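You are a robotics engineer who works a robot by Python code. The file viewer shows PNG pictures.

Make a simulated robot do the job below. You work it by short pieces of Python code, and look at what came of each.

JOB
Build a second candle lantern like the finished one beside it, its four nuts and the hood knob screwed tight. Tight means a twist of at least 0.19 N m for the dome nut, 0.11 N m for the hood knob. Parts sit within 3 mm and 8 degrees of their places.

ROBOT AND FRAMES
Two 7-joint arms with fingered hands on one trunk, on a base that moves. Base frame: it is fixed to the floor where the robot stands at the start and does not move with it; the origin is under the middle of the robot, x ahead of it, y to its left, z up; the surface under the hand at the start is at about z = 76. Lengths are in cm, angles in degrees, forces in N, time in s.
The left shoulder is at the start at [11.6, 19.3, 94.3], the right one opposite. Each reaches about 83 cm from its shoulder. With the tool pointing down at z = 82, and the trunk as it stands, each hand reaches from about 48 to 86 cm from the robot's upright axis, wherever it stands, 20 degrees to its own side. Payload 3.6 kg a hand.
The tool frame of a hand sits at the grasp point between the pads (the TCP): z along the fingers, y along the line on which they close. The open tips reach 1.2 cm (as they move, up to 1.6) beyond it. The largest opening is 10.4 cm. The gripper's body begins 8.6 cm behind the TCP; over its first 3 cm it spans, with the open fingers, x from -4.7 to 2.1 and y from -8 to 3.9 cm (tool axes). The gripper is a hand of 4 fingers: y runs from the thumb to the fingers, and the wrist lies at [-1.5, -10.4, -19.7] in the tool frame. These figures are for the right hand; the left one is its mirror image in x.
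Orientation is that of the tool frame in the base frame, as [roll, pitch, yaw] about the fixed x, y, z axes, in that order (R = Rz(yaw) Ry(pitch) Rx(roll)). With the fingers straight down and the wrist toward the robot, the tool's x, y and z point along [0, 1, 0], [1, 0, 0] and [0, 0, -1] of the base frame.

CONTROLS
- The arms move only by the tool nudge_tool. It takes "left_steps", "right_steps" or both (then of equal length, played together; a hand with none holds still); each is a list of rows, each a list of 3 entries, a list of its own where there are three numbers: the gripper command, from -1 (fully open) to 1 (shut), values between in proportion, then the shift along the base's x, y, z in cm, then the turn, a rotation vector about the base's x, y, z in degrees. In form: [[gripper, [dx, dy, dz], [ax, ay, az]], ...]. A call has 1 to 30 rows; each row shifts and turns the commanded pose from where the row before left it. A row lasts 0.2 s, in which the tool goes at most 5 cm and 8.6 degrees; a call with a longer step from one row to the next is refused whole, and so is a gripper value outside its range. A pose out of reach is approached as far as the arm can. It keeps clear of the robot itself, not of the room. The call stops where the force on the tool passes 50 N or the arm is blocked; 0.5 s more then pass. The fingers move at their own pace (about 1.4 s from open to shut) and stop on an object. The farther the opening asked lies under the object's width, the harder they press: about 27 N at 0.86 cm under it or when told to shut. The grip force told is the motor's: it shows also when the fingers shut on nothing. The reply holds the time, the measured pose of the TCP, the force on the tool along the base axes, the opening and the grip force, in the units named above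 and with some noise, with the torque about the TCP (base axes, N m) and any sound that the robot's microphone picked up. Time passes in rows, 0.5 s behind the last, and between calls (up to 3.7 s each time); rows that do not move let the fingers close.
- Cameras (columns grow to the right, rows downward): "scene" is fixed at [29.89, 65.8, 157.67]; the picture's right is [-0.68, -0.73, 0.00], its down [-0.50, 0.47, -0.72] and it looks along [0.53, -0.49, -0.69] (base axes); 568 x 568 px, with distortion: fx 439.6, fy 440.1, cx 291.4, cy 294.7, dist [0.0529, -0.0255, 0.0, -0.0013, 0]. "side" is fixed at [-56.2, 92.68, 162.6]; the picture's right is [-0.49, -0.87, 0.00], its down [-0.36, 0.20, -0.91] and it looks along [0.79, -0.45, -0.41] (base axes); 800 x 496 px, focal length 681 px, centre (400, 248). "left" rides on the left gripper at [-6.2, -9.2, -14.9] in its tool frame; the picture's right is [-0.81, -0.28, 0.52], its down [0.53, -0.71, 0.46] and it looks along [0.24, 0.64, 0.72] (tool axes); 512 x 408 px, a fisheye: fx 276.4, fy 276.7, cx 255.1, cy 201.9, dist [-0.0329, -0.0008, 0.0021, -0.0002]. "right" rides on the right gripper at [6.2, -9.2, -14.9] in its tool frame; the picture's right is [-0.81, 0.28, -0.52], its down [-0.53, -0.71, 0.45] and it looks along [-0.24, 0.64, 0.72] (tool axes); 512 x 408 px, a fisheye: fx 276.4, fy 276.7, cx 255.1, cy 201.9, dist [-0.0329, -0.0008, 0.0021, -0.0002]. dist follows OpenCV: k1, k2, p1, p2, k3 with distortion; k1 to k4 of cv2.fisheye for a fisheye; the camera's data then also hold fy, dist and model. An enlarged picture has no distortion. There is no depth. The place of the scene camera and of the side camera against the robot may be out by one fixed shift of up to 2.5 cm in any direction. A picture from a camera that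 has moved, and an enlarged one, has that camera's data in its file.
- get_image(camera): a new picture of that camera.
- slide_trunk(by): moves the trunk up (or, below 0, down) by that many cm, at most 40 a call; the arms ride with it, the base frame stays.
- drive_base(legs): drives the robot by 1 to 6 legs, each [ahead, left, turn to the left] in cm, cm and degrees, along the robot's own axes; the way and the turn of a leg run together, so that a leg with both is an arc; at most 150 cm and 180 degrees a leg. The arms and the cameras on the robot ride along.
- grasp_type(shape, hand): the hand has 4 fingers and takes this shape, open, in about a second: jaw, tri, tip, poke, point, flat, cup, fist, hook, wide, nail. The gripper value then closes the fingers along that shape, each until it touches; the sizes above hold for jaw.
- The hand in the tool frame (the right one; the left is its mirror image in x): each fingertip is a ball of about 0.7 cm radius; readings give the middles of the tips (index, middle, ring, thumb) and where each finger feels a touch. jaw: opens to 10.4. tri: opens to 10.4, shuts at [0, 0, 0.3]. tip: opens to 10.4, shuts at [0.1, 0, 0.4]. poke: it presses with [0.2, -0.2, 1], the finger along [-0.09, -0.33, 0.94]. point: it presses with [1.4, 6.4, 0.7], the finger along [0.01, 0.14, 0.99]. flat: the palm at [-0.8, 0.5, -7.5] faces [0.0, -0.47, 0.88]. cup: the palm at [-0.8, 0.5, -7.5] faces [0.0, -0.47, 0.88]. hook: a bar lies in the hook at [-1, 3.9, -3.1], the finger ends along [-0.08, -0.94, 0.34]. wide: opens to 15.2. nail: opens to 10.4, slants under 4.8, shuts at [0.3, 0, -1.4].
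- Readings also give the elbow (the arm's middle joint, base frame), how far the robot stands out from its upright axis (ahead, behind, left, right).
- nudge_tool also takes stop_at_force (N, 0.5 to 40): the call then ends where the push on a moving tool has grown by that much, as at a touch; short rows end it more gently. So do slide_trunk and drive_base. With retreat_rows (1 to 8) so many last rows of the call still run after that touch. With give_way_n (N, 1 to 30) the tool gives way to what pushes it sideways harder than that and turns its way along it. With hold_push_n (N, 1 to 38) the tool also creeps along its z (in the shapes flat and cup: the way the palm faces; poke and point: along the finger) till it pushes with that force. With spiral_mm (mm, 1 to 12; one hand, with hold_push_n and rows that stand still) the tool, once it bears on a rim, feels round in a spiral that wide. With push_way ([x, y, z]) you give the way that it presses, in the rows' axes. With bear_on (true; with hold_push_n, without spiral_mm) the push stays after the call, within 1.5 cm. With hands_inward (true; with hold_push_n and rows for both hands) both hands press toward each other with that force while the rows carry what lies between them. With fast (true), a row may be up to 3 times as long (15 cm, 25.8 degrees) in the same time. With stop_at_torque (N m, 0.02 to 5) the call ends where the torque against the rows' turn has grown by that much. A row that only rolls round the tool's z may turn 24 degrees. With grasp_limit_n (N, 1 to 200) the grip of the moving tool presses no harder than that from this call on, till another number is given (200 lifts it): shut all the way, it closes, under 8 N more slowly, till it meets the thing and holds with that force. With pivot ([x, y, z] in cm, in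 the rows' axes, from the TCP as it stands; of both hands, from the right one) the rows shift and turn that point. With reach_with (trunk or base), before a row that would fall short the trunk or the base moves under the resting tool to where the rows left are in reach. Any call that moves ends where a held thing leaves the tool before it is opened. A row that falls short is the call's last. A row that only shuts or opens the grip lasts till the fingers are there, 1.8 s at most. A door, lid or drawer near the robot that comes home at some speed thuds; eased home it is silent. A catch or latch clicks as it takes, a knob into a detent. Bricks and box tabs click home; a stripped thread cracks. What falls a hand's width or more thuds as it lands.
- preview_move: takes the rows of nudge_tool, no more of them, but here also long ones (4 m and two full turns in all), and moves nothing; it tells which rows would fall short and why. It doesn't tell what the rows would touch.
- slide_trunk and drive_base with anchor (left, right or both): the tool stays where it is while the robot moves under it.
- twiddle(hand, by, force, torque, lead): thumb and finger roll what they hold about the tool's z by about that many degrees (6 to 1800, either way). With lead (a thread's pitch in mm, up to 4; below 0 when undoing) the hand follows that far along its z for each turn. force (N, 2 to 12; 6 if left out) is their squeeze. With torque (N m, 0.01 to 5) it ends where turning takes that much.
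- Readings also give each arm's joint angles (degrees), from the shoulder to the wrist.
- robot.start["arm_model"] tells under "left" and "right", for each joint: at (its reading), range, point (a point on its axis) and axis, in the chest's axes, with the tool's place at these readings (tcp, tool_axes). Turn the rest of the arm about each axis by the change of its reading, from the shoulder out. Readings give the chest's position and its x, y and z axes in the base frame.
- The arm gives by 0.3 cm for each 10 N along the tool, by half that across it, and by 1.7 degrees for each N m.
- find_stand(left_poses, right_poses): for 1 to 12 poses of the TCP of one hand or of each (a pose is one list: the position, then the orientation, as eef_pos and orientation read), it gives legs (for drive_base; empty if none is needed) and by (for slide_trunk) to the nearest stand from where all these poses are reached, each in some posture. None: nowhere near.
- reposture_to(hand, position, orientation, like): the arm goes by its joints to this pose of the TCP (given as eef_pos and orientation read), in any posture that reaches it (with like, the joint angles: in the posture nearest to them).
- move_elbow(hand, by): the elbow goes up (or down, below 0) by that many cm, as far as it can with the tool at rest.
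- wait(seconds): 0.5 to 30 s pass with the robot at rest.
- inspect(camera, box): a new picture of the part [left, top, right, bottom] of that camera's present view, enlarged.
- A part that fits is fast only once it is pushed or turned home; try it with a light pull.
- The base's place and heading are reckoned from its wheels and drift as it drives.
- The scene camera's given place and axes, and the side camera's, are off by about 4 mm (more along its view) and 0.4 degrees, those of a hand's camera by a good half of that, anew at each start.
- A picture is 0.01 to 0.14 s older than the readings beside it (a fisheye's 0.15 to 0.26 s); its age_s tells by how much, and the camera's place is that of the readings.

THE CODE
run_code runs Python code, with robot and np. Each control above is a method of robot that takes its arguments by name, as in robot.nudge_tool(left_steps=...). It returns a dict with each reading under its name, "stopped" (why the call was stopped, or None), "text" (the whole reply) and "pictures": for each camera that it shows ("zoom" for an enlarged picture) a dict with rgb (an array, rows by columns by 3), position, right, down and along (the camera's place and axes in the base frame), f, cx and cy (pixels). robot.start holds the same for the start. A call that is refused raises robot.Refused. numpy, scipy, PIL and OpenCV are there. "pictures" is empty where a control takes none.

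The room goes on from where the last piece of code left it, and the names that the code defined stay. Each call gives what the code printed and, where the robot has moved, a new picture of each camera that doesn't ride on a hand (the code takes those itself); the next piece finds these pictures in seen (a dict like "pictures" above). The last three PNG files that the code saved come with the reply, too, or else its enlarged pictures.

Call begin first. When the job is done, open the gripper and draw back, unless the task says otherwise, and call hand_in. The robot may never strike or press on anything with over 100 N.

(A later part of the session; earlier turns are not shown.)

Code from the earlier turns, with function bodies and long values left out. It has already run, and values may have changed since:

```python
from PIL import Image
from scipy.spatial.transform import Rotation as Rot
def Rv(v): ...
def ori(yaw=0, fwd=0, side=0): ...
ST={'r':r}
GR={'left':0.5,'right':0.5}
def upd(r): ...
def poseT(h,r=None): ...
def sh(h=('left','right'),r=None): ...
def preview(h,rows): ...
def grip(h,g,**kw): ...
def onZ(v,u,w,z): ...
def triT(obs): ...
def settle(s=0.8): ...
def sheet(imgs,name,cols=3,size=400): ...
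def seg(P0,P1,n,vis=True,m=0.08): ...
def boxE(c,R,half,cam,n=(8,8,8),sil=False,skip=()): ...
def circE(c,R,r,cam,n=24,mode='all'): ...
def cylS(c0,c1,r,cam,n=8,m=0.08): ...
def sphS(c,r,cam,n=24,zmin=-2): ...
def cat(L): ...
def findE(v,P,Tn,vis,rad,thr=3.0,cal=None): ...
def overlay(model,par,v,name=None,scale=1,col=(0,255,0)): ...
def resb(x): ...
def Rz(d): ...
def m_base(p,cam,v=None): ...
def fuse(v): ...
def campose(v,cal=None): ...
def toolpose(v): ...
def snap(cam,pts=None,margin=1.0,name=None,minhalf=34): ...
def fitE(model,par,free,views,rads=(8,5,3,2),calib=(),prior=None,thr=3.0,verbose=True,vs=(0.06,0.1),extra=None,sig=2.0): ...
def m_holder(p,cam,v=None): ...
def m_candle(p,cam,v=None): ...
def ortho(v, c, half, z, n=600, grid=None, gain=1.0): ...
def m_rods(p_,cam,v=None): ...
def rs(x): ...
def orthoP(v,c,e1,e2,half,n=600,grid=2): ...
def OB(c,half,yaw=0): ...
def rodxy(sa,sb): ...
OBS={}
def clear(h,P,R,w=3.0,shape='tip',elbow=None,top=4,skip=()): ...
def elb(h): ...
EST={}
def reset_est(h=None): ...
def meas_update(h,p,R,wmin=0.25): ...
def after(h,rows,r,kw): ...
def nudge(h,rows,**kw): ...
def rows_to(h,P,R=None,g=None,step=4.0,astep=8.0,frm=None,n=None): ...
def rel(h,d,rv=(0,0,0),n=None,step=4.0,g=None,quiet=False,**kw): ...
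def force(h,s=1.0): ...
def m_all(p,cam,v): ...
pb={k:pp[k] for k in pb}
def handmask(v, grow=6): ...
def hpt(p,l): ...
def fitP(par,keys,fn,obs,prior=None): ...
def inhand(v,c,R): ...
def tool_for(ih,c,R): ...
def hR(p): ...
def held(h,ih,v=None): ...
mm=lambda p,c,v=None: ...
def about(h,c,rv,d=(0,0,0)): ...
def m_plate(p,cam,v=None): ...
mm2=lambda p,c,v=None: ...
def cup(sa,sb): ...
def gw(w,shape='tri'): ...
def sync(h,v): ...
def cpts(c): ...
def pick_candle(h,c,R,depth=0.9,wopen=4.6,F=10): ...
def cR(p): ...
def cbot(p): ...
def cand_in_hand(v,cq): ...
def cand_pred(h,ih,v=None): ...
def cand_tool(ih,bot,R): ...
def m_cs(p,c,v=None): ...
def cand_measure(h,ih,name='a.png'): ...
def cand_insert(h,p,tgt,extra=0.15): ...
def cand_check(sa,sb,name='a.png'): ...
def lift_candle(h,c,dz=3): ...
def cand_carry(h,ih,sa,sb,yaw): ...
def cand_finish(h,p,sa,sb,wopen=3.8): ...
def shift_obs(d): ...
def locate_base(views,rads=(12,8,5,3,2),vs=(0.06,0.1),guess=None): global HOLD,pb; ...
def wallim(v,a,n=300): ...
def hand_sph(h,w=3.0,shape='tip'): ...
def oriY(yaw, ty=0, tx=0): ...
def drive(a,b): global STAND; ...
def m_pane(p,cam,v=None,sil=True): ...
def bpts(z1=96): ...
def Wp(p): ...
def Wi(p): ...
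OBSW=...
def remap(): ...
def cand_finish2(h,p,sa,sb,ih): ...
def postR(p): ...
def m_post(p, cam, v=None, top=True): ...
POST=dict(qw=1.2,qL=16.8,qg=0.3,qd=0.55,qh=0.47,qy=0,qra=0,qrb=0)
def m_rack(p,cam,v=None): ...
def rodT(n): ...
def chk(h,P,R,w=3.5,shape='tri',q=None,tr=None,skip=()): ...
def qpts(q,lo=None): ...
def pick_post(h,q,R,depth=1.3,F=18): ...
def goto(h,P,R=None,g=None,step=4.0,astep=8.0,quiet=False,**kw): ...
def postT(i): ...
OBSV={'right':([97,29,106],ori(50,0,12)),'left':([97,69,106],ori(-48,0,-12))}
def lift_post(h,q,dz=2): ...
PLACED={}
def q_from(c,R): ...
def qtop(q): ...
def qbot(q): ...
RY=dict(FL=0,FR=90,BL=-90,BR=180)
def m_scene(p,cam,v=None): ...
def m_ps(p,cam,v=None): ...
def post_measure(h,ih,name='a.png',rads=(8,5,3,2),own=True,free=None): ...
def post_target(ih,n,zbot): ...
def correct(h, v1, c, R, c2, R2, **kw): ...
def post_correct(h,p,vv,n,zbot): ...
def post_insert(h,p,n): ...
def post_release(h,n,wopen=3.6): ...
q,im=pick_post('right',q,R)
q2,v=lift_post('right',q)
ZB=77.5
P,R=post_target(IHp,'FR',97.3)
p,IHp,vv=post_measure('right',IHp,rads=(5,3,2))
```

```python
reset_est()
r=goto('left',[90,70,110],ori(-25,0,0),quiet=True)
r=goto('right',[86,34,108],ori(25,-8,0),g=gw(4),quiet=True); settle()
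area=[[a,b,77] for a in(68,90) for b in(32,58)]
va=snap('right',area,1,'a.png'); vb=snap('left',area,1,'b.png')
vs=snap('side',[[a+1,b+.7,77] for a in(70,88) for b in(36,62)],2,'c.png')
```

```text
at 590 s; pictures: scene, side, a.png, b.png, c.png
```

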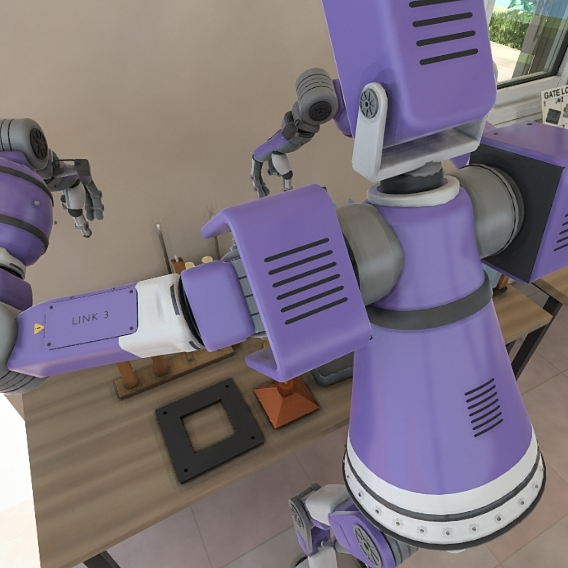

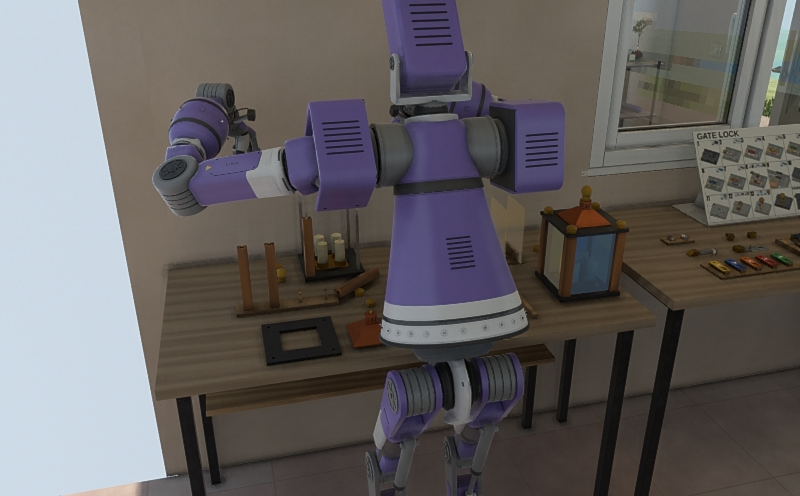

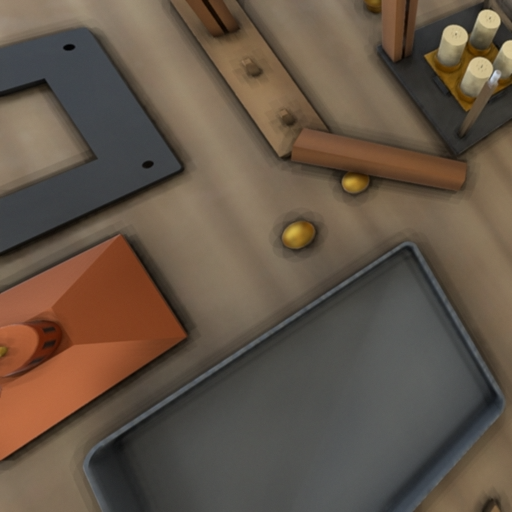

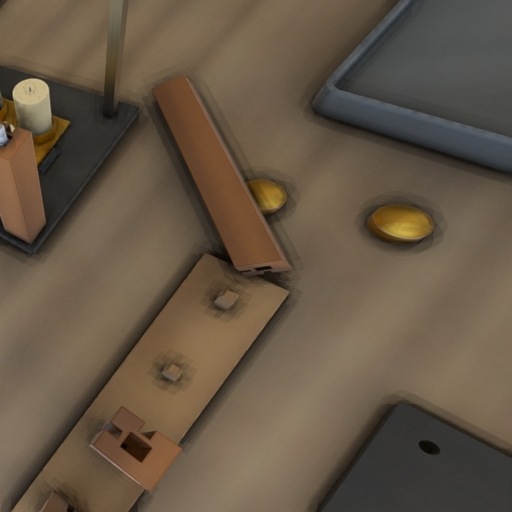

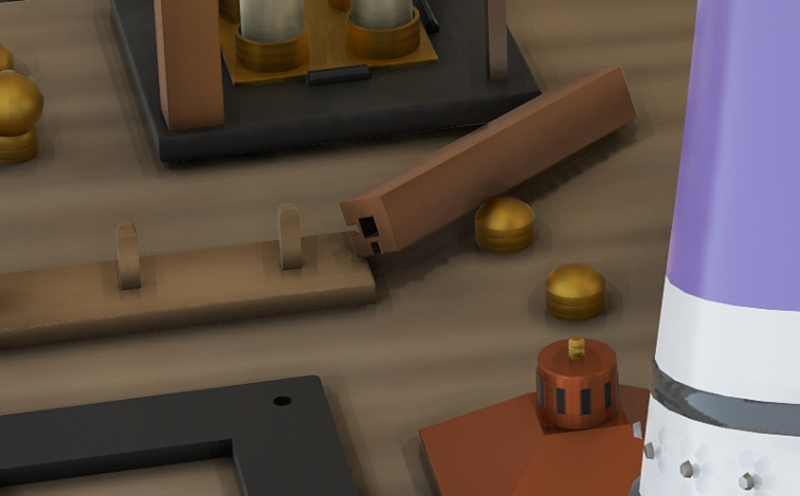

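```python
# general-pose post model: centre + rotation vector on top of a start rotation
def m_postG(p,cam,v=None):
    R=Rv([p['r1'],p['r2'],p['r3']])@p['R0']; c=np.array([p['x'],p['y'],p['z']])
    return boxE(c,R,[POST['qw'],POST['qw'],POST['qL']/2],cam,(4,4,20))
def gpt(p,l): return np.array([p['x'],p['y'],p['z']])+Rv([p['r1'],p['r2'],p['r3']])@p['R0']@np.array(l,float)
u=np.array([0.68,-0.73,0]); x=np.array([0.73,0.68,0]); R0=np.stack([x,np.cross(u,x),u],1); print(R0)
pg=dict(x=83,y=45,z=77.8,r1=0,r2=0,r3=0,R0=R0); gk=['x','y','z','r1','r2','r3']
w=1.2;Lh=8.5
# +x face: toward the base; +y: up
pg=fitP(pg,gk,gpt,[(vb,[w,w,Lh],153,89),(vb,[-w,w,Lh],184,74),(vb,[w,w,-Lh],237,269),(vb,[-w,w,-Lh],289,265),(va,[w,w,-Lh],303,128),(va,[-w,w,-Lh],294,145),(va,[w,w,Lh],465,162),(va,[-w,w,Lh],466,173)])
pg=fitE(m_postG,pg,gk,[va,vb],rads=(5,3,2))
RG=Rv([pg['r1'],pg['r2'],pg['r3']])@R0; print(RG, gpt(pg,[0,0,Lh]),gpt(pg,[0,0,-Lh]))
print(np.array([gpt(pg,[a,b,Lh]) for a in(-w,w) for b in(-w,w)]))
print('base corner',Wp([97.475-8.55+0.09,49.824-8.55-0.09,0]))
sheet([overlay(m_postG,pg,va),overlay(m_postG,pg,vb),ortho(va,[84,44],10,77,512,2)],'a.png',3,512)
```

```text
[[ 0.73 -0.    0.68]
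 [ 0.68  0.   -0.73]
 [ 0.    1.    0.  ]]
{'x': 82.42, 'y': 44.29, 'z': 78.14, 'r1': -17.34, 'r2': 21.02, 'r3': -0.26} 5.0
x=82.590(0.08) y=44.267(0.09) z=78.008(0.17) r1=-13.395(0.72) r2=19.576(0.70) r3=-0.726(0.19) | n,med [(68, 0.19), (84, 0.15)]
[[ 0.67  0.33  0.66]
 [ 0.62  0.22 -0.75]
 [-0.4   0.91 -0.06]] [88.2  37.93 77.52] [76.98 50.6  78.5 ]
[[87.   36.91 76.9 ]
 [87.8  37.45 79.09]
 [88.61 38.41 75.95]
 [89.41 38.95 78.14]]
base corner [89.28 40.53  0.  ]
at 590 s; pictures: a.png
```

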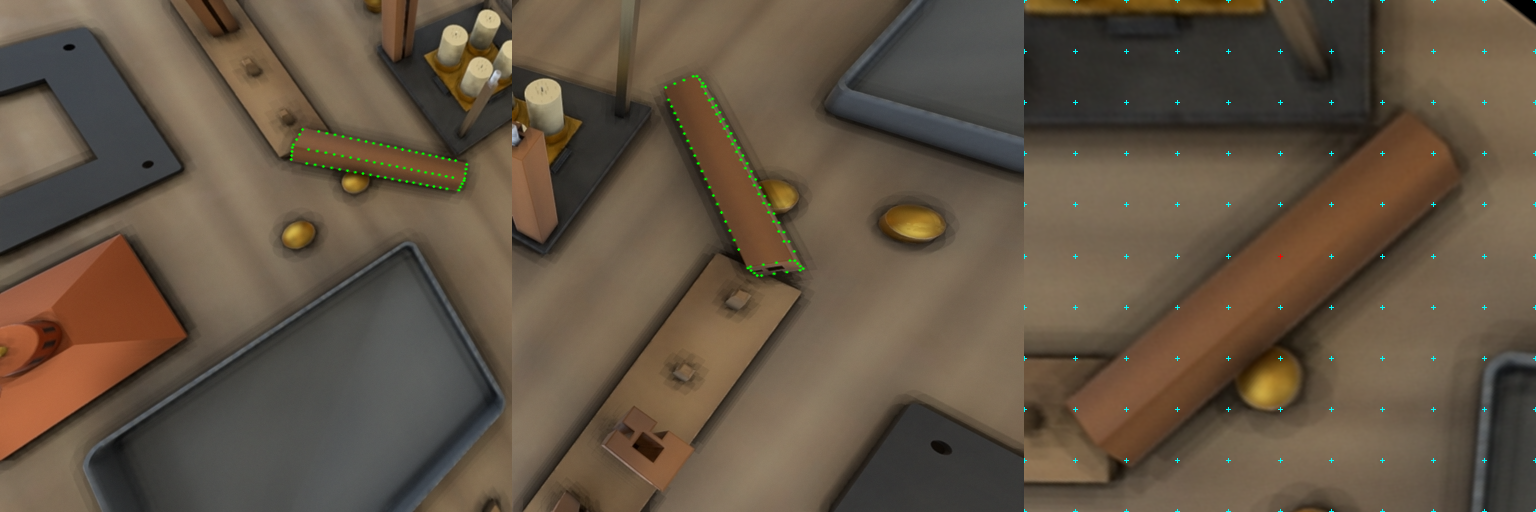

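```python
nutA=onZ(va,356,181,77.3); nutB=onZ(va,298,233,77.3); print(nutA,nutB)
print('tray corners',onZ(va,410,242,79.2),onZ(va,86,462,79.2),onZ(va,504,405,79.2),triT([(va,410,243),(vb,316,103)]))
OBSW['posts']=(Wi([77.75,70.4,85]),[1.3,4.6,9]); OBSW['table']=([80,40,66],[30,70,10]); OBSW['plate']=([97.475,49.824,76.75],[8.55,8.55,0.75])
OBSW['rack']=(Wi([77.65,63.8,76.5]),[2.3,13,0.5]); OBSW['pegs']=(Wi([77.6,57.1,78.5]),[0.4,3.7,1.5])
OBSW['nutA']=(Wi([*nutA[:2],76.8]),[1.1,1.1,0.8]); OBSW['nutB']=(Wi([*nutB[:2],76.8]),[1.1,1.1,0.8]); OBSW['tray']=(Wi([68,24.5,77.5]),[12,10.5,1.7]); remap()
def grasp_lying(s,roll,ty,up=0.0):
    u=RG[:,2]; xh=np.cross([0,0,1.],u); xh/=np.linalg.norm(xh); yh=np.cross(u,xh)
    c,s_=np.cos(np.radians(roll)),np.sin(np.radians(roll)); xg=c*xh-s_*yh; yg=np.cross(u,xg)
    z=-yg*np.cos(np.radians(ty))-u*np.sin(np.radians(ty)); R=np.stack([np.cross(xg,z),xg,z],1)
    return gpt(pg,[0,0,8.5-s])+up*yg-R@[0,0,0.35],R
for shape in('jaw','tri'):
  for s in(7,8):
    for roll in(8,16,24):
        for ty in(-5,5):
            P,R=grasp_lying(s,roll,ty); print(shape,s,roll,ty,clear('right',P,R,4.2,shape,None,4))
```

```text
[79.25 44.31 77.3 ] [72.9  42.95 77.3 ]
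tray corners [79.83 35.54 79.2 ] [57.32 37.25 79.2 ] [78.13 17.23 79.2 ] (array([79.87, 35.46, 76.73]), [0.06, 0.06])
jaw 7 8 -5 [(0.6, 'plate', 33), (0.7, 'table', 24), (1.5, 'rodFR', 12), (1.6, 'nutA', 23)]
jaw 7 8 5 [(0.3, 'plate', 33), (0.3, 'rodFR', 12), (0.4, 'table', 32), (1.6, 'nutA', 23)]
jaw 7 16 -5 [(0.3, 'plate', 33), (0.3, 'table', 24), (1.2, 'rodFR', 11), (1.8, 'nutA', 23)]
jaw 7 16 5 [(-0.1, 'rodFR', 12), (-0.0, 'table', 32), (0.1, 'plate', 33), (1.8, 'nutA', 23)]
jaw 7 24 -5 [(-0.0, 'table', 24), (0.2, 'plate', 33), (0.9, 'rodFR', 11), (2.0, 'nutA', 23)]
jaw 7 24 5 [(-0.7, 'rodFR', 11), (-0.4, 'table', 32), (0.0, 'plate', 34), (2.0, 'nutA', 23)]
jaw 8 8 -5 [(0.8, 'nutA', 23), (0.8, 'table', 24), (1.2, 'plate', 33), (2.4, 'rodFR', 12)]
jaw 8 8 5 [(0.4, 'table', 32), (0.8, 'nutA', 23), (0.9, 'plate', 33), (1.1, 'rodFR', 12)]
jaw 8 16 -5 [(0.4, 'table', 24), (0.9, 'plate', 33), (1.0, 'nutA', 23), (2.1, 'rodFR', 11)]
jaw 8 16 5 [(0.0, 'table', 32), (0.8, 'plate', 33), (0.8, 'rodFR', 11), (1.0, 'nutA', 23)]
jaw 8 24 -5 [(0.0, 'table', 24), (0.6, 'plate', 34), (1.3, 'nutA', 23), (1.9, 'rodFR', 11)]
jaw 8 24 5 [(-0.3, 'table', 32), (0.1, 'plate', 34), (0.3, 'rodFR', 11), (1.3, 'nutA', 23)]
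tri 7 8 -5 [(0.7, 'table', 24), (1.5, 'rodFR', 12), (1.6, 'nutA', 23), (1.7, 'plate', 29)]
tri 7 8 5 [(0.3, 'rodFR', 12), (0.6, 'table', 28), (1.5, 'plate', 29), (1.6, 'nutA', 23)]
tri 7 16 -5 [(0.3, 'table', 24), (1.2, 'rodFR', 11), (1.4, 'plate', 30), (1.8, 'nutA', 23)]
tri 7 16 5 [(-0.1, 'rodFR', 12), (0.2, 'table', 28), (1.2, 'plate', 30), (1.8, 'nutA', 23)]
tri 7 24 -5 [(-0.0, 'table', 24), (0.5, 'plate', 30), (0.9, 'rodFR', 11), (2.0, 'nutA', 23)]
tri 7 24 5 [(-0.7, 'rodFR', 11), (-0.1, 'table', 28), (0.3, 'plate', 30), (2.0, 'nutA', 23)]
tri 8 8 -5 [(0.8, 'nutA', 23), (0.8, 'table', 24), (2.3, 'plate', 29), (2.4, 'rodFR', 12)]
tri 8 8 5 [(0.7, 'table', 28), (0.8, 'nutA', 23), (1.1, 'rodFR', 12), (2.2, 'plate', 29)]
tri 8 16 -5 [(0.4, 'table', 24), (1.0, 'nutA', 23), (1.7, 'plate', 30), (2.1, 'rodFR', 11)]
tri 8 16 5 [(0.3, 'table', 28), (0.8, 'rodFR', 11), (1.0, 'nutA', 23), (1.4, 'plate', 30)]
tri 8 24 -5 [(0.0, 'table', 24), (0.9, 'plate', 30), (1.3, 'nutA', 23), (1.9, 'rodFR', 11)]
tri 8 24 5 [(-0.1, 'table', 28), (0.3, 'rodFR', 11), (0.6, 'plate', 30), (1.3, 'nutA', 23)]
at 590 s; pictures: none, as the robot has not moved
```

```python
P,R=grasp_lying(7.8,14,-1); print(P,R,chk('right',P,R,4.2))
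r=goto('right',P-R[:,2]*16+[-2,-2,4],R,g=gw(4.2),quiet=True); print(elb('right'))
r=goto('right',P-R[:,2]*4+[-0.7,-0.7,0],R,step=2,stop_at_force=3); settle(); print(elb('right'),clear('right',*poseT('right'),4.2,'tri',elb('right')))
v1=handmask(snap('right',[gpt(pg,[0,0,s]) for s in(-8.5,8.5)],2)); 
pg2=fitE(m_postG,pg,['x','y'],[v1],rads=(8,5,3),vs=None,prior=dict(x=0.2,y=0.2)); sync('right',v1)
Image.fromarray(overlay(m_postG,pg2,v1)).save('a.png')
pg=pg2; P,R=grasp_lying(7.8,14,-1)
r=goto('right',P,R,step=0.5,stop_at_force=2.5); settle()
v2=snap('right',[gpt(pg,[0,0,s]) for s in(-4,4)],3,'b.png'); v3=snap('left',[gpt(pg,[0,0,s]) for s in(-8,8)],3,'c.png')
```

```text
[83.12 43.79 78.31] [[-0.66  0.72 -0.21]
 [ 0.74  0.65 -0.13]
 [ 0.04 -0.24 -0.97]] (0.0, [77, 12, -92, 81, 48, -57, 36], [(0.5, 'table', 28), (1.1, 'nutA', 23), (1.5, 'rodFR', 11)])
[ 73.37  11.09 117.16]
right t=598 stop None T [83.24 43.73 82.02] rv [-3.1 14.5 41.7] F [-0.5  0.3 -0.6] M [-0.04 -0.02  0.01] w 4.26 f 0.0 j [ 81  14 -90  87  50 -61  37]
[ 70.99  12.02 109.51] [(1.4, 'rodFR', 11), (4.1, 'plate', 28), (4.2, 'table', 28), (4.4, 'nutA', 23)]
x=82.691(0.02) y=44.343(0.02) | n,med [(50, 0.7)]
right t=601 stop None T [83.2  43.69 78.28] rv [-2.8 14.1 41.9] F [-0.3  0.2  0.4] M [ 0.    0.   -0.04] w 4.26 f 0.1 j [ 77  13 -91  82  47 -57  35]
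at 602 s; pictures: scene, side, a.png, b.png, c.png
```

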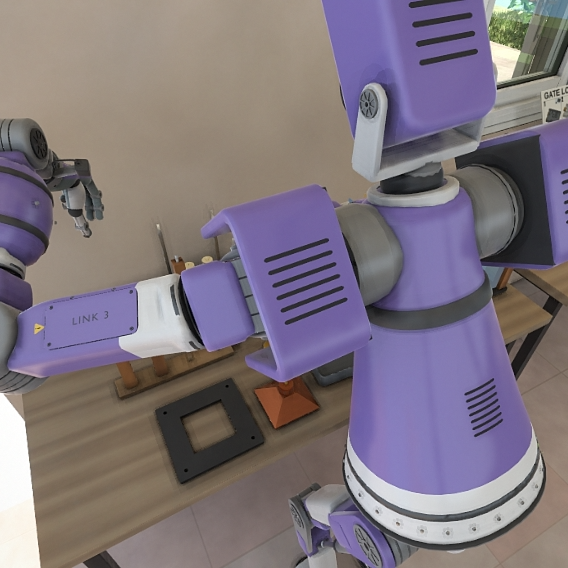

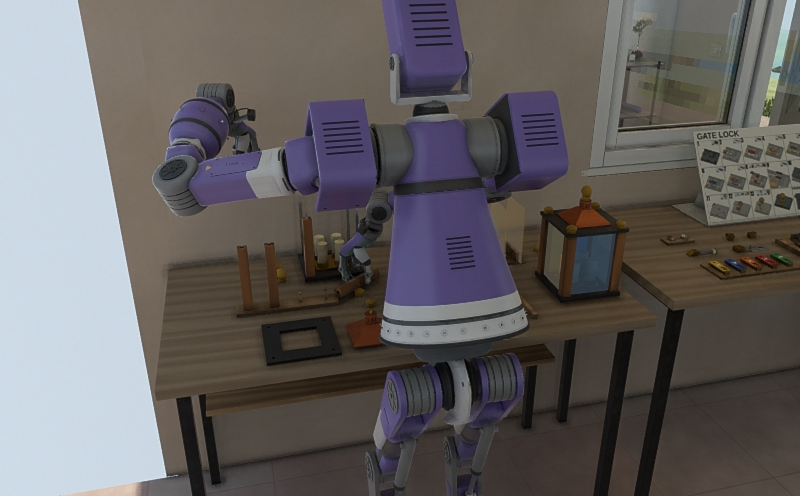

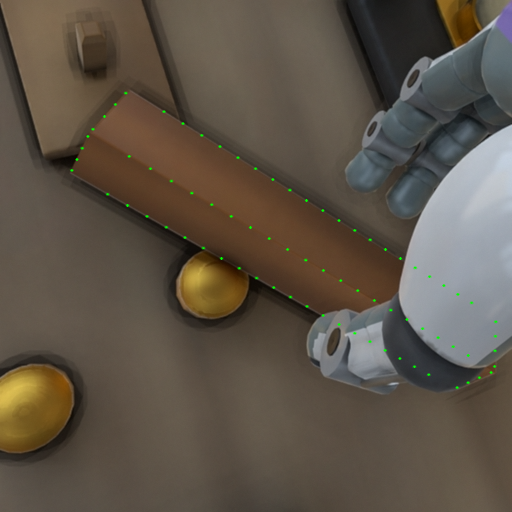

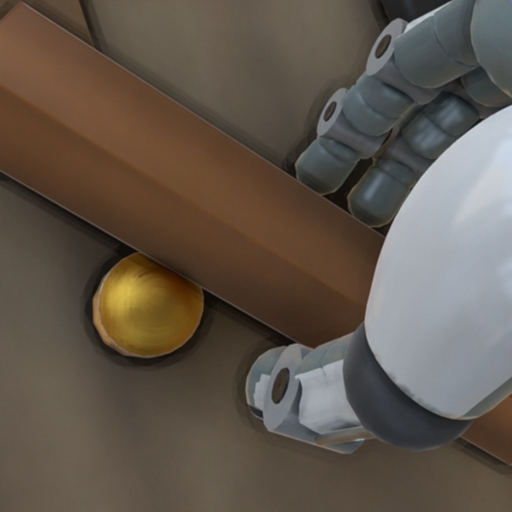

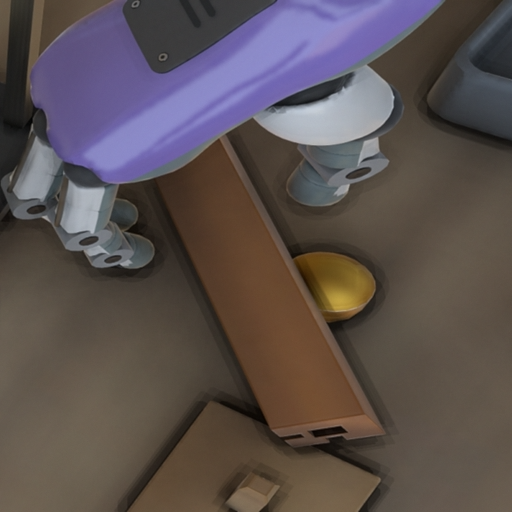

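```python
r=grip('right',1.0,grasp_limit_n=12); settle(); sh('right'); print(ST['r']['right_fingertips'],ST['r'].get('right_touch'))
r=rel('right',[-0.8,-0.8,3],step=0.5,stop_at_force=5)
for i in range(3):
    r=settle(2); print(r['right_gripper_width'],r['right_finger_force'],r.get('right_touch'))
pg3=dict(pg,x=pg['x']-0.8,y=pg['y']-0.8,z=pg['z']+3)
v2=handmask(snap('right',[gpt(pg3,[0,0,s]) for s in(-8.5,8.5)],2)); v3=snap('left',[gpt(pg3,[0,0,s]) for s in(-8.5,8.5)],3)
pg3=fitE(m_postG,pg3,gk,[v2,v3],rads=(16,12,8,5,3,2))
RG3=Rv([pg3['r1'],pg3['r2'],pg3['r3']])@R0; IHp=inhand(v2,gpt(pg3,[0,0,8.5]),RG3); print(IHp)
sheet([overlay(m_postG,pg3,v2),overlay(m_postG,pg3,v3)],'a.png',2,512)
```

```text
right t=604 stop None T [83.2  43.72 78.31] rv [-2.7 14.1 41.8] F [-0.2 -0.1  0.1] M [-0.    0.01 -0.06] w 1.47 f 12.4 j [ 77  13 -91  82  47 -57  35]
[[0.94, 1.29, 0.52], [-0.9, 1.39, 0.31], [-2.54, -0.61, -6.24], [-0.11, -1.97, 0.31]] [[0.96, 0.89, 0.49], [-0.88, 0.95, 0.34], None, [-0.08, -1.47, 0.47]]
right t=606 stop None T [82.55 42.89 81.25] rv [-2.9 13.9 41.9] F [ 0.4 -0.6 -0.2] M [ 0.01 -0.02  0.  ] w 1.46 f 11.9 j [ 80  16 -91  89  48 -60  38]
1.44 11.8 [[0.92, 0.89, 0.51], [-0.88, 0.91, 0.19], None, [0.1, -1.48, 0.38]]
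1.44 12.5 [[0.87, 1.05, 0.44], [-0.91, 0.84, 0.31], None, [0.02, -1.49, 0.46]]
1.44 12.0 [[0.95, 1.01, 0.57], [-0.91, 0.9, 0.34], None, [0.02, -1.49, 0.39]]
x=81.667(0.06) y=43.266(0.06) z=80.925(0.07) r1=-12.671(0.56) r2=13.836(0.50) r3=-0.695(0.14) | n,med [(49, 0.34), (45, 0.15)]
(array([-7.67, -0.32,  0.07]), array([[-0.01,  0.04, -1.  ],
       [ 0.99,  0.09, -0.  ],
       [ 0.09, -0.99, -0.04]]))
at 612 s; pictures: scene, side, a.png
```

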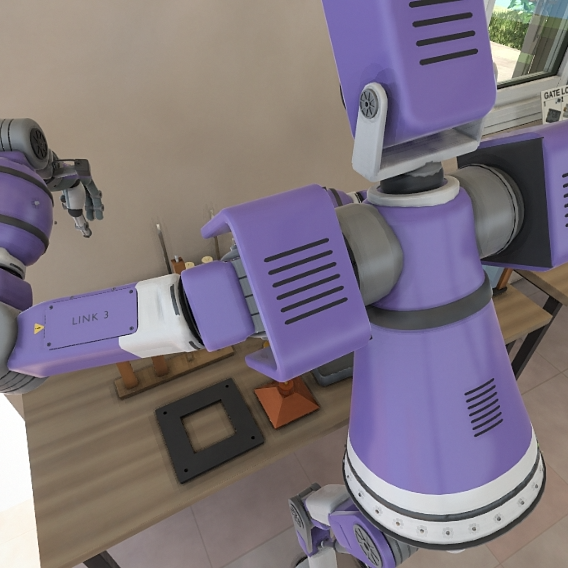

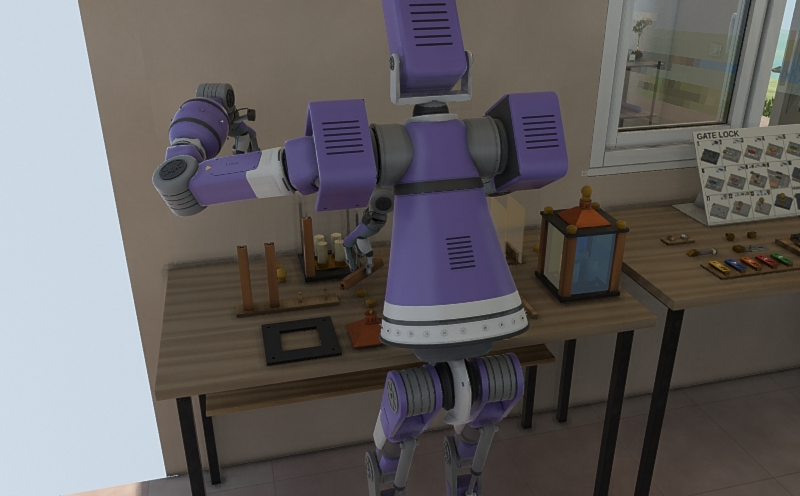

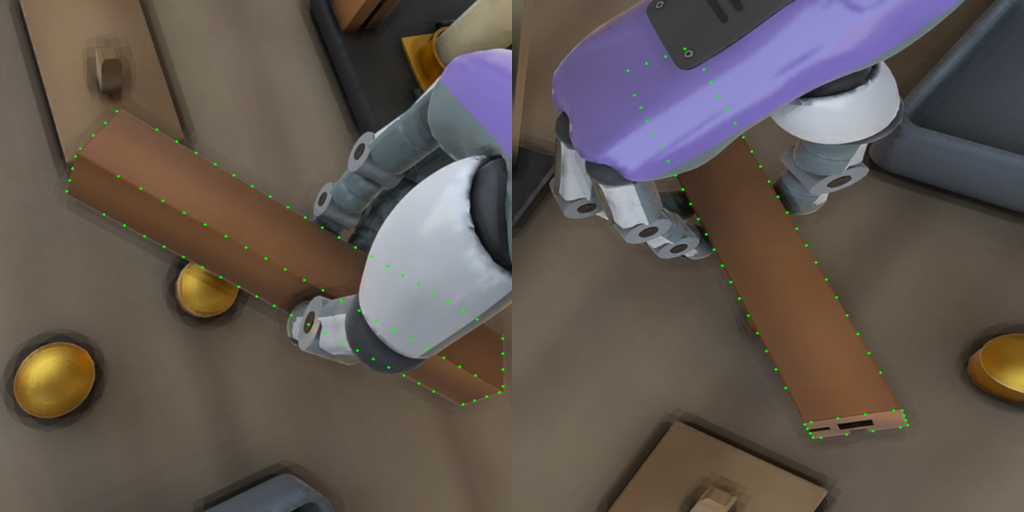

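```python
Ph,Rh=post_target(IHp,'FR',97.5); Pl,Rl=post_target(IHp,'FR',77.5); print(Ph,Rh)
r=rel('right',[-2,-2,20],step=1.5,quiet=False)
Pm=np.array([84,36,106.])
rows=rows_to('right',Pm,Rh,astep=4,n=30); print(preview('right',rows)['text'])
q0=ST['r']['right_joint angles']; p0,R0_=EST['right'][:2]
from scipy.spatial.transform import Slerp
sl=Slerp([0,1],Rot.from_matrix([R0_,Rh]))
for t in np.linspace(0,1,6):
    P=p0+(Pm-p0)*t; R=sl(t).as_matrix(); c=chk('right',P,R,2,'tri',q0); q0=c[1]; print(round(t,1),c,P+R@IHp[0],P+R@(IHp[0]-IHp[1][:,2]*17))
for P in(Ph,(Ph+Pl)/2,Pl):
    c=chk('right',P,Rh,2,'tri',q0,skip=('rodFR',)); q0=c[1]; print(P,c)
```

```text
[ 90.63  42.55 106.86] [[-0.04 -0.09  0.99]
 [-0.01  0.99  0.09]
 [-1.   -0.   -0.04]]
right t=615 stop None T [ 80.26  41.02 101.26] rv [-2.9 13.9 42. ] F [ 0.3 -1.  -1. ] M [-0.    0.01 -0.02] w 1.44 f 11.9 j [ 97  23 -79 111  66 -82  45]
every row is in reach
right fingertips at the last pose, as now bent (base frame): [[90.9, 15.1, 105.2], [90.9, 15.2, 107.0], [83.8, 14.6, 109.0], [90.2, 11.9, 106.1]]
0.0 (0.01, [97, 22, -79, 110, 66, -81, 45], [(8.2, 'rodFR', 30), (13.0, 'rodFL', 30), (17.4, 'modeltop', 40)]) [ 85.26  35.07 100.99] [ 73.86  47.62 100.99]
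0.2 (0.0, [100, 24, -85, 121, 51, -81, 42], [(8.9, 'rodFR', 28), (14.3, 'rodFL', 30), (17.3, 'modeltop', 40)]) [ 86.72  35.09 104.07] [74.02 45.24 99.24]
0.4 (0.0, [102, 26, -92, 131, 33, -81, 38], [(9.5, 'rodFR', 28), (15.7, 'rodFL', 30), (17.1, 'modeltop', 40)]) [ 87.29  35.34 107.15] [75.31 42.64 97.62]
0.6 (0.0, [103, 30, -102, 137, 10, -79, 31], [(10.0, 'rodFR', 24), (14.9, 'modeltop', 40), (16.8, 'rodFL', 25)]) [ 86.98  35.65 109.93] [77.63 40.04 96.48]
0.8 (0.0, [102, 35, -113, 139, -15, -72, 25], [(10.4, 'rodFR', 24), (13.1, 'modeltop', 40), (17.5, 'modelhood', 40)]) [ 85.93  35.83 112.16] [80.78 37.68 96.11]
1.0 (0.01, [101, 42, -121, 136, -42, -60, 23], [(10.2, 'modeltop', 40), (11.0, 'rodFR', 24), (15.2, 'modelhood', 40)]) [ 84.4   35.73 113.66] [84.4  35.73 96.7 ]
[ 90.63  42.55 106.86] (0.0, [104, 29, -115, 120, -32, -56, 25], [(12.9, 'rodFL', 26), (15.2, 'modeltop', 40), (16.0, 'rodBR', 24)])
[90.63 42.55 96.86] (0.01, [91, 25, -118, 107, -49, -55, 34], [(7.6, 'rodFL', 30), (10.0, 'tray', 0), (11.9, 'panes', 37)])
[90.63 42.55 86.86] (0.0, [79, 19, -121, 87, -63, -55, 47], [(0.0, 'tray', 0), (3.2, 'table', 0), (7.4, 'cb', 24)])
at 615 s; pictures: scene, side
```

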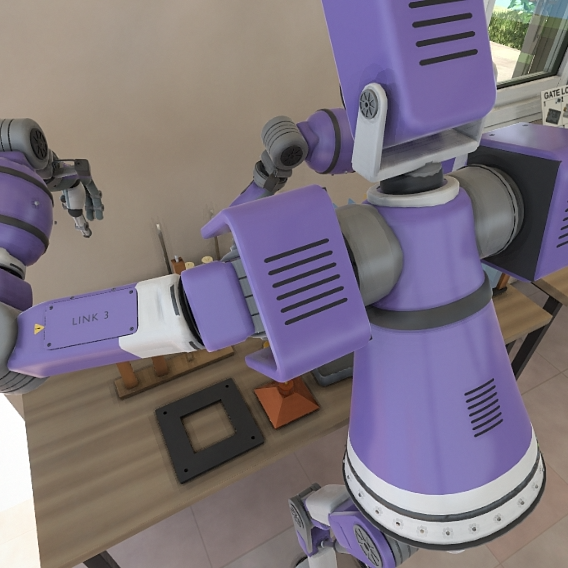

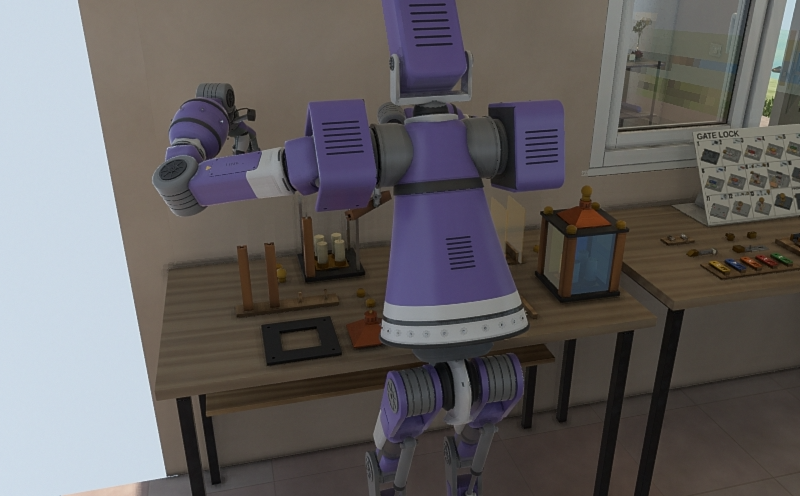

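```python
r=goto('right',[85,37,107.5],Rh,step=1.0,astep=3.5); print(elb('right'),r['right_gripper_width'])
assert not r['stopped']
r=goto('right',Ph,Rh,step=1.0); assert not r['stopped']
goto('left',[93,66,106],ori(-40,8,-18),quiet=True)
p,IHp,vv=post_measure('right',IHp,rads=(14,10,8,5,3,2)); print(rodT('FR'),elb('right'))
```

```text
right t=622 stop None T [ 84.86  37.09 107.49] rv [-65.4 -71.   74.4] F [ 1.2  0.2 -0.2] M [0.01 0.01 0.01] w 1.44 f 11.7 j [ 101   42 -116  136  -37  -58   20]
[ 68.13  -2.33 119.65] 1.44
right t=624 stop None T [ 90.57  42.61 106.94] rv [-65.4 -70.9  74.3] F [-0.6 -0.6 -0.8] M [-0.    0.05  0.01] w 1.44 f 12.6 j [ 102   30 -112  121  -32  -55   22]
qa=90.836(0.05) qb=42.465(0.09) qz=114.638(0.04) qy=90.240(0.84) qra=-1.284(0.37) qrb=-0.896(0.21) | n,med [(293, 0.25), (170, 0.36)]
top [ 90.84  42.47 114.64] bottom [91.1  42.08 97.64]
[91.03 42.28  0.  ] [ 71.76   3.51 119.5 ]
at 626 s; pictures: scene, side, a.png
```

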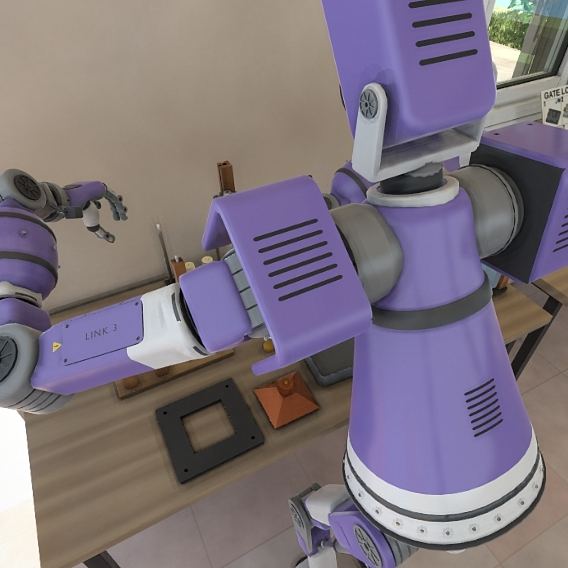

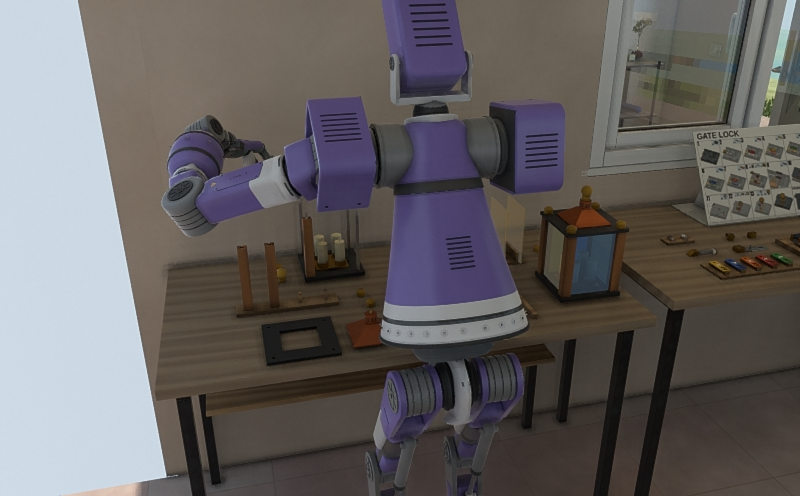

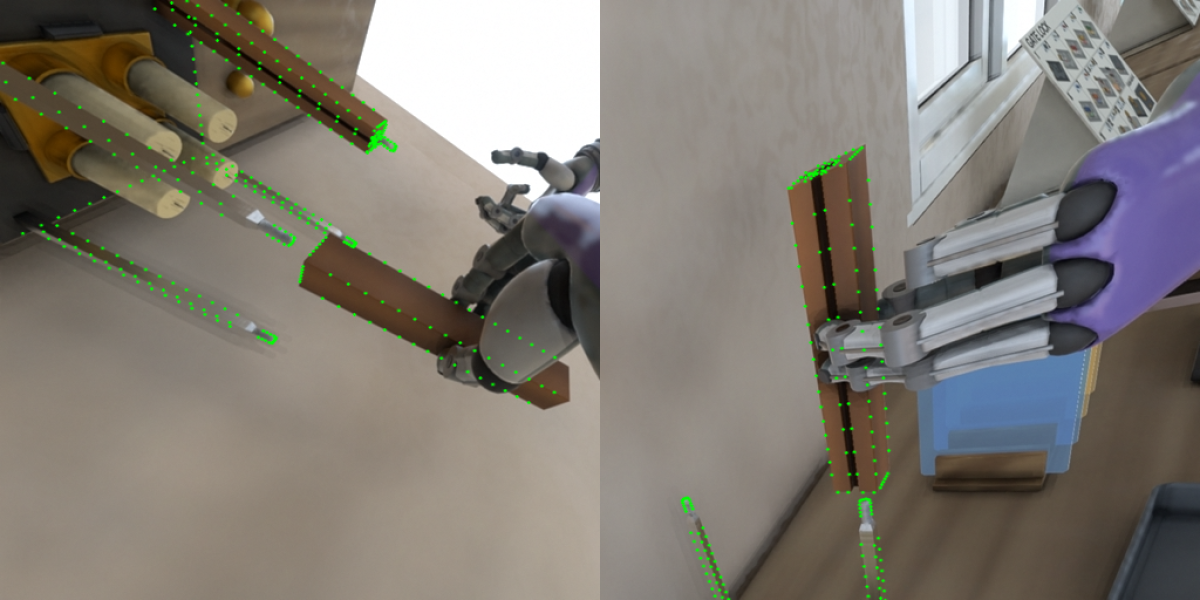

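```python
post_correct('right',p,vv,'FR',96.8)
p,IHp,vv=post_measure('right',IHp,rads=(6,4,3,2)); print(rodT('FR'))
if np.linalg.norm((qbot(p)-rodT('FR'))[:2])>0.1 or np.hypot(p['qra'],p['qrb'])>0.6:
    post_correct('right',p,vv,'FR',96.8); p,IHp,vv=post_measure('right',IHp,rads=(6,4,3,2))
def post_insert(h,p,n,zend=78.6,touch=True):
    d=rodT(n)-qbot(p); rel(h,[0.7*d[0],0.7*d[1],0],n=1,quiet=True)
    zb=qbot(p)[2]; z0=EST[h][0][2]
    r=rel(h,[0,0,-(zb-93.0)],n=20,stop_at_force=3)
    if r['stopped']: print('stopped with foot at',zb-(z0-poseT(h)[0][2])); return False
    r=rel(h,[0,0,-(93.0-zend)],n=24,stop_at_force=6)
    if r['stopped']: print('stopped with foot at',zb-(z0-poseT(h)[0][2])); return False
    if touch: r=rel(h,[0,0,-(zend-77.1)],n=12,stop_at_force=4)
    print('foot at',zb-(z0-poseT(h)[0][2]))
    return True
ok=post_insert('right',p,'FR',zend=79.0,touch=False); print(elb('right'),clear('right',*poseT('right'),2,'tri',elb('right'),skip=('rodFR',)))
settle(); snap('left',[[91,42,77],[91,42,96],[75,31,79]],3,'a.png');
```

```text
correct [ 0.08 -0.01 -0.83] [ 1.28  0.89 -0.14]
qa=91.115(0.05) qb=42.410(0.09) qz=113.748(0.04) qy=89.857(0.86) qra=-0.655(0.37) qrb=0.589(0.21) | n,med [(287, 0.3), (176, 0.4)]
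top [ 91.11  42.41 113.75] bottom [90.94 42.22 96.75]
[91.03 42.28  0.  ]
correct [-0.   -0.04  0.05] [ 0.66 -0.59  0.24]
qa=91.068(0.05) qb=42.178(0.09) qz=113.776(0.04) qy=89.845(0.85) qra=0.550(0.38) qrb=0.001(0.21) | n,med [(292, 0.27), (174, 0.39)]
top [ 91.07  42.18 113.78] bottom [91.07 42.34 96.78]
right t=634 stop None T [ 90.73  42.48 102.29] rv [-63.6 -71.9  72.9] F [-0.5  0.4 -0.1] M [-0.02 -0.01 -0.01] w 1.43 f 12.5 j [  94   30 -113  115  -42  -53   28]
right t=640 stop None T [90.72 42.58 88.39] rv [-63.6 -71.9  73. ] F [0.2 2.6 0.6] M [0.03 0.03 0.01] w 1.46 f 11.9 j [  79   22 -118   91  -64  -54   46]
foot at 79.0600473366855
[ 68.44   7.51 107.81] [(1.3, 'tray', 0), (4.5, 'table', 0), (7.4, 'rodFL', 30), (7.6, 'cb', 24)]
at 641 s; pictures: scene, side, a.png
```

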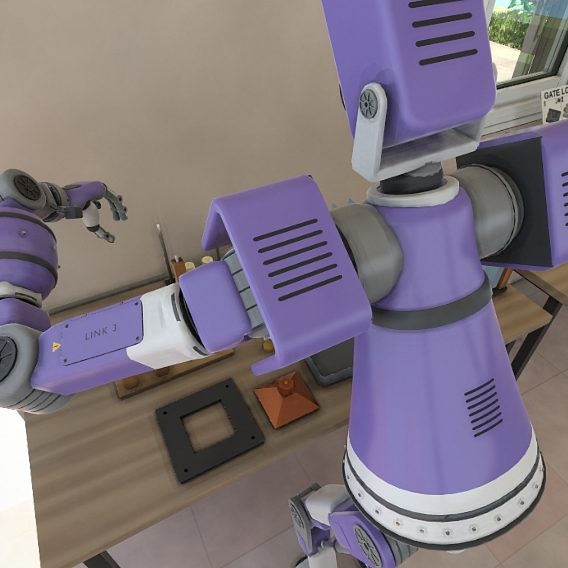

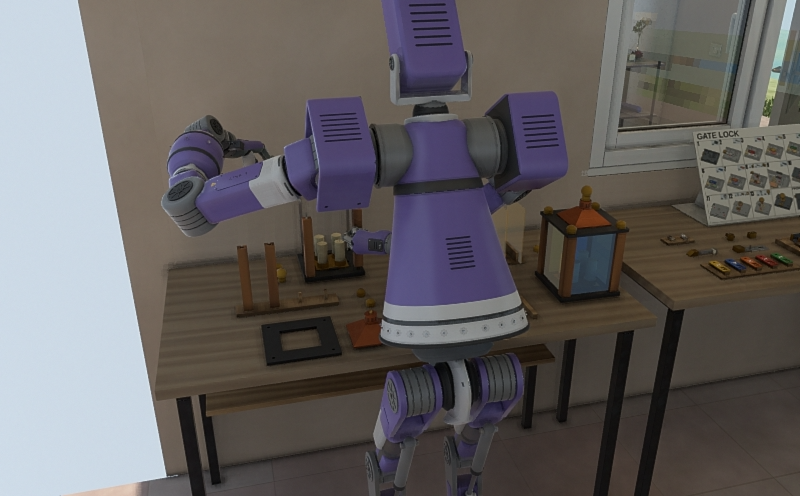

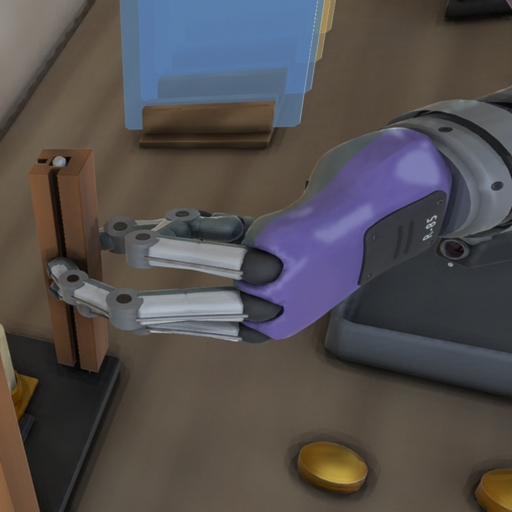

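```python
r=rel('right',[0,0,-1.1],n=8,stop_at_force=4)
grip('right',gw(4.0)); settle(0.5)
r=rel('right',[0,0,3],step=1,stop_at_force=4,quiet=True)
r=rel('right',[-4,0,4],step=1,stop_at_force=4,quiet=True)
r=goto('right',[85,36,107],None,step=2.5,quiet=True)
r=goto('right',[90,30,107],ori(45,8,10),astep=6,quiet=True)
c,hf,R=OBS['rodFR']; OBS['rodFR']=(c,np.array([1.2,1.2,9.5]),R)
def post_check(n,name='a.png'):
    settle(); q=dict(POST,qa=rodT(n)[0],qb=rodT(n)[1],qz=94.5,qy=pb['yaw']+RY[n])
    vv=[snap('left',qpts(q),3),snap('right',qpts(q),3)]
    PLACED.pop(n,None); p=fitE(m_ps,{**pb,**q},['qa','qb','qz','qy'],vv,rads=(5,3,2)); PLACED[n]=True; print(rodT(n))
    sheet([overlay(m_scene,pb,v) for v in vv],name,2,512)
post_check('FR')
```

```text
right t=643 stop None T [90.69 42.51 87.37] rv [-63.7 -71.8  73. ] F [-1.2  1.   0.2] M [-0.    0.01 -0.01] w 1.42 f 12.0 j [  78   21 -118   89  -66  -54   47]
qa=91.073(0.01) qb=42.282(0.02) qz=94.514(0.02) qy=89.896(0.36) | n,med [(219, 0.35), (194, 0.3)]
[91.03 42.28  0.  ]
at 655 s; pictures: scene, side, a.png
```

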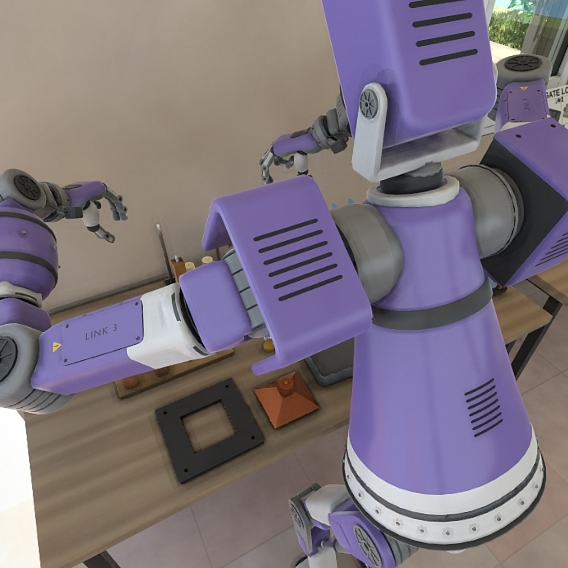

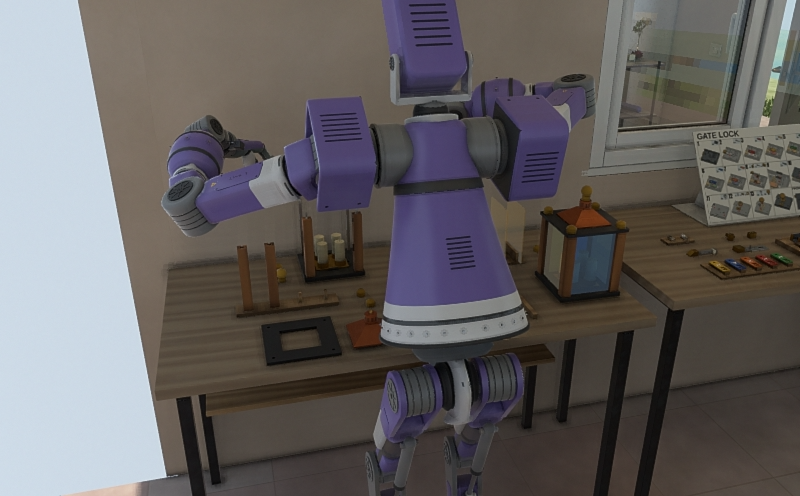

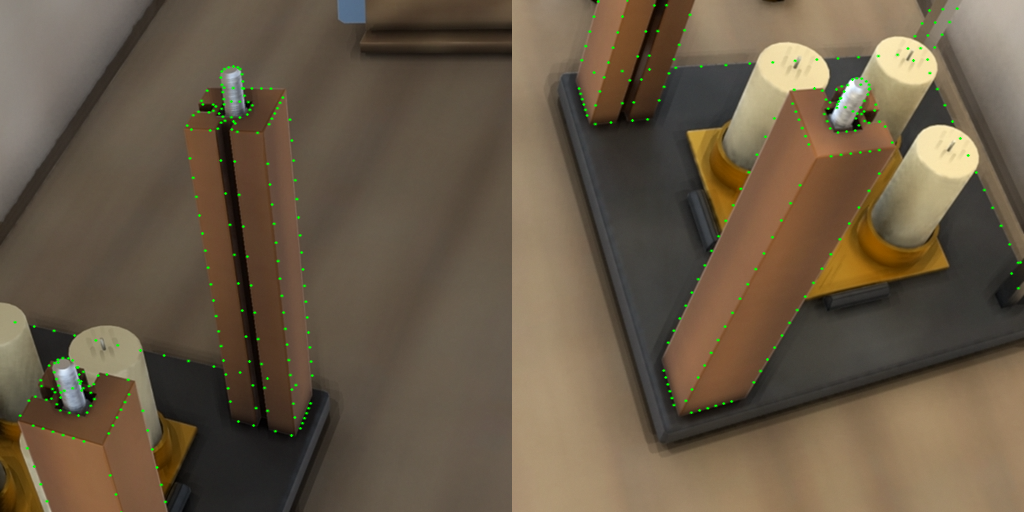

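```python
for n in('nutA','nutB','rack','pegs','plate','table','tray'): OBSW.pop(n,None)
remap()
r=goto('left',[86,70,106],ori(-10,0,0),quiet=True)
r=upd(robot.grasp_type(shape='tip',hand='left')); GR['left']=-1
q=postT(1); TY=18; R=oriY(q['qy'],TY)
print(chk('left',[q['qa'],q['qb'],93],R,4,'tip',skip=('posts',)),chk('left',[q['qa'],q['qb'],99],R,4,'tip',skip=('posts',)))
print(chk('left',rodT('BL')+[0,0,113],oriY(-90,TY),3.2,'tip'),chk('left',rodT('BL')+[0,0,94],oriY(-90,TY),3.2,'tip'))
r=goto('left',[q['qa']+3,q['qb'],102],R,g=gw(4.2),quiet=True); print(elb('left'))
q,im=pick_post('left',q,R,depth=1.15,F=14)
q2,v=lift_post('left',q)
for i in range(2):
    r=settle(2); print(r['left_gripper_width'],r['left_finger_force'],r.get('left_touch'))
sheet([im,overlay(m_post,q2,v)],'a.png',2,512)
```

```text
(0.01, [34, 75, -38, 138, 22, -79, 55], [(11.1, 'rodFL', 27), (21.8, 'rodFR', 20), (22.9, 'cb', 25)]) (0.05, [42, 78, -33, 142, 34, -84, 53], [(12.4, 'rodFL', 26), (23.6, 'rodFR', 26), (24.2, 'rodBL', 26)])
(0.0, [101, 27, -41, 47, 85, -91, -81], [(2.7, 'wall', 31), (15.8, 'rodBL', 24), (18.9, 'rodBR', 24)]) (0.01, [83, 26, -43, 42, 86, -75, -95], [(0.6, 'rodBL', 29), (2.7, 'wall', 31), (7.9, 'cb', 24)])
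[ 52.44  84.47 116.1 ]
qa=77.665(0.01) qb=67.079(0.01) qy=-0.702(0.42) | n,med [(122, 0.34)]
left t=664 stop None T [77.59 67.01 93.14] rv [18.   0.1 -0.6] F [ 0.6 -0.6  0.1] M [-0.01  0.03  0.03] w 4.39 f 0.0 j [ 39  75 -43 138  23 -80  56]
left t=667 stop None T [77.61 67.03 93.15] rv [18.   0.  -0.6] F [ 0.2  1.  -0.6] M [ 0.03  0.01 -0.02] w 2.07 f 14.0 j [ 39  75 -43 138  23 -80  56]
[[-0.11, 1.63, 0.4], [0.86, -0.33, -5.2], [2.51, -0.7, -6.07], [0.02, -1.69, 0.19]] [[-0.13, 1.21, 0.36], None, None, [-0.07, -1.2, 0.17]]
left t=670 stop None T [77.83 66.97 95.16] rv [18.   0.  -0.6] F [-0.  -0.3 -0.2] M [ 0.06 -0.02  0.  ] w 2.06 f 14.2 j [ 41  76 -41 140  27 -82  55]
load [-0.1  -0.03  0.4 ]
qa=77.854(0.06) qb=67.087(0.06) qz=95.941(0.08) qy=0.139(0.58) qra=0.115(0.19) qrb=0.416(0.18) | n,med [(89, 0.3)]
2.04 13.7 [[-0.03, 1.18, 0.44], None, None, [0.11, -1.3, 0.2]]
2.04 14.5 [[0.03, 1.17, 0.44], None, None, [-0.07, -1.21, 0.17]]
at 675 s; pictures: scene, side, a.png
```

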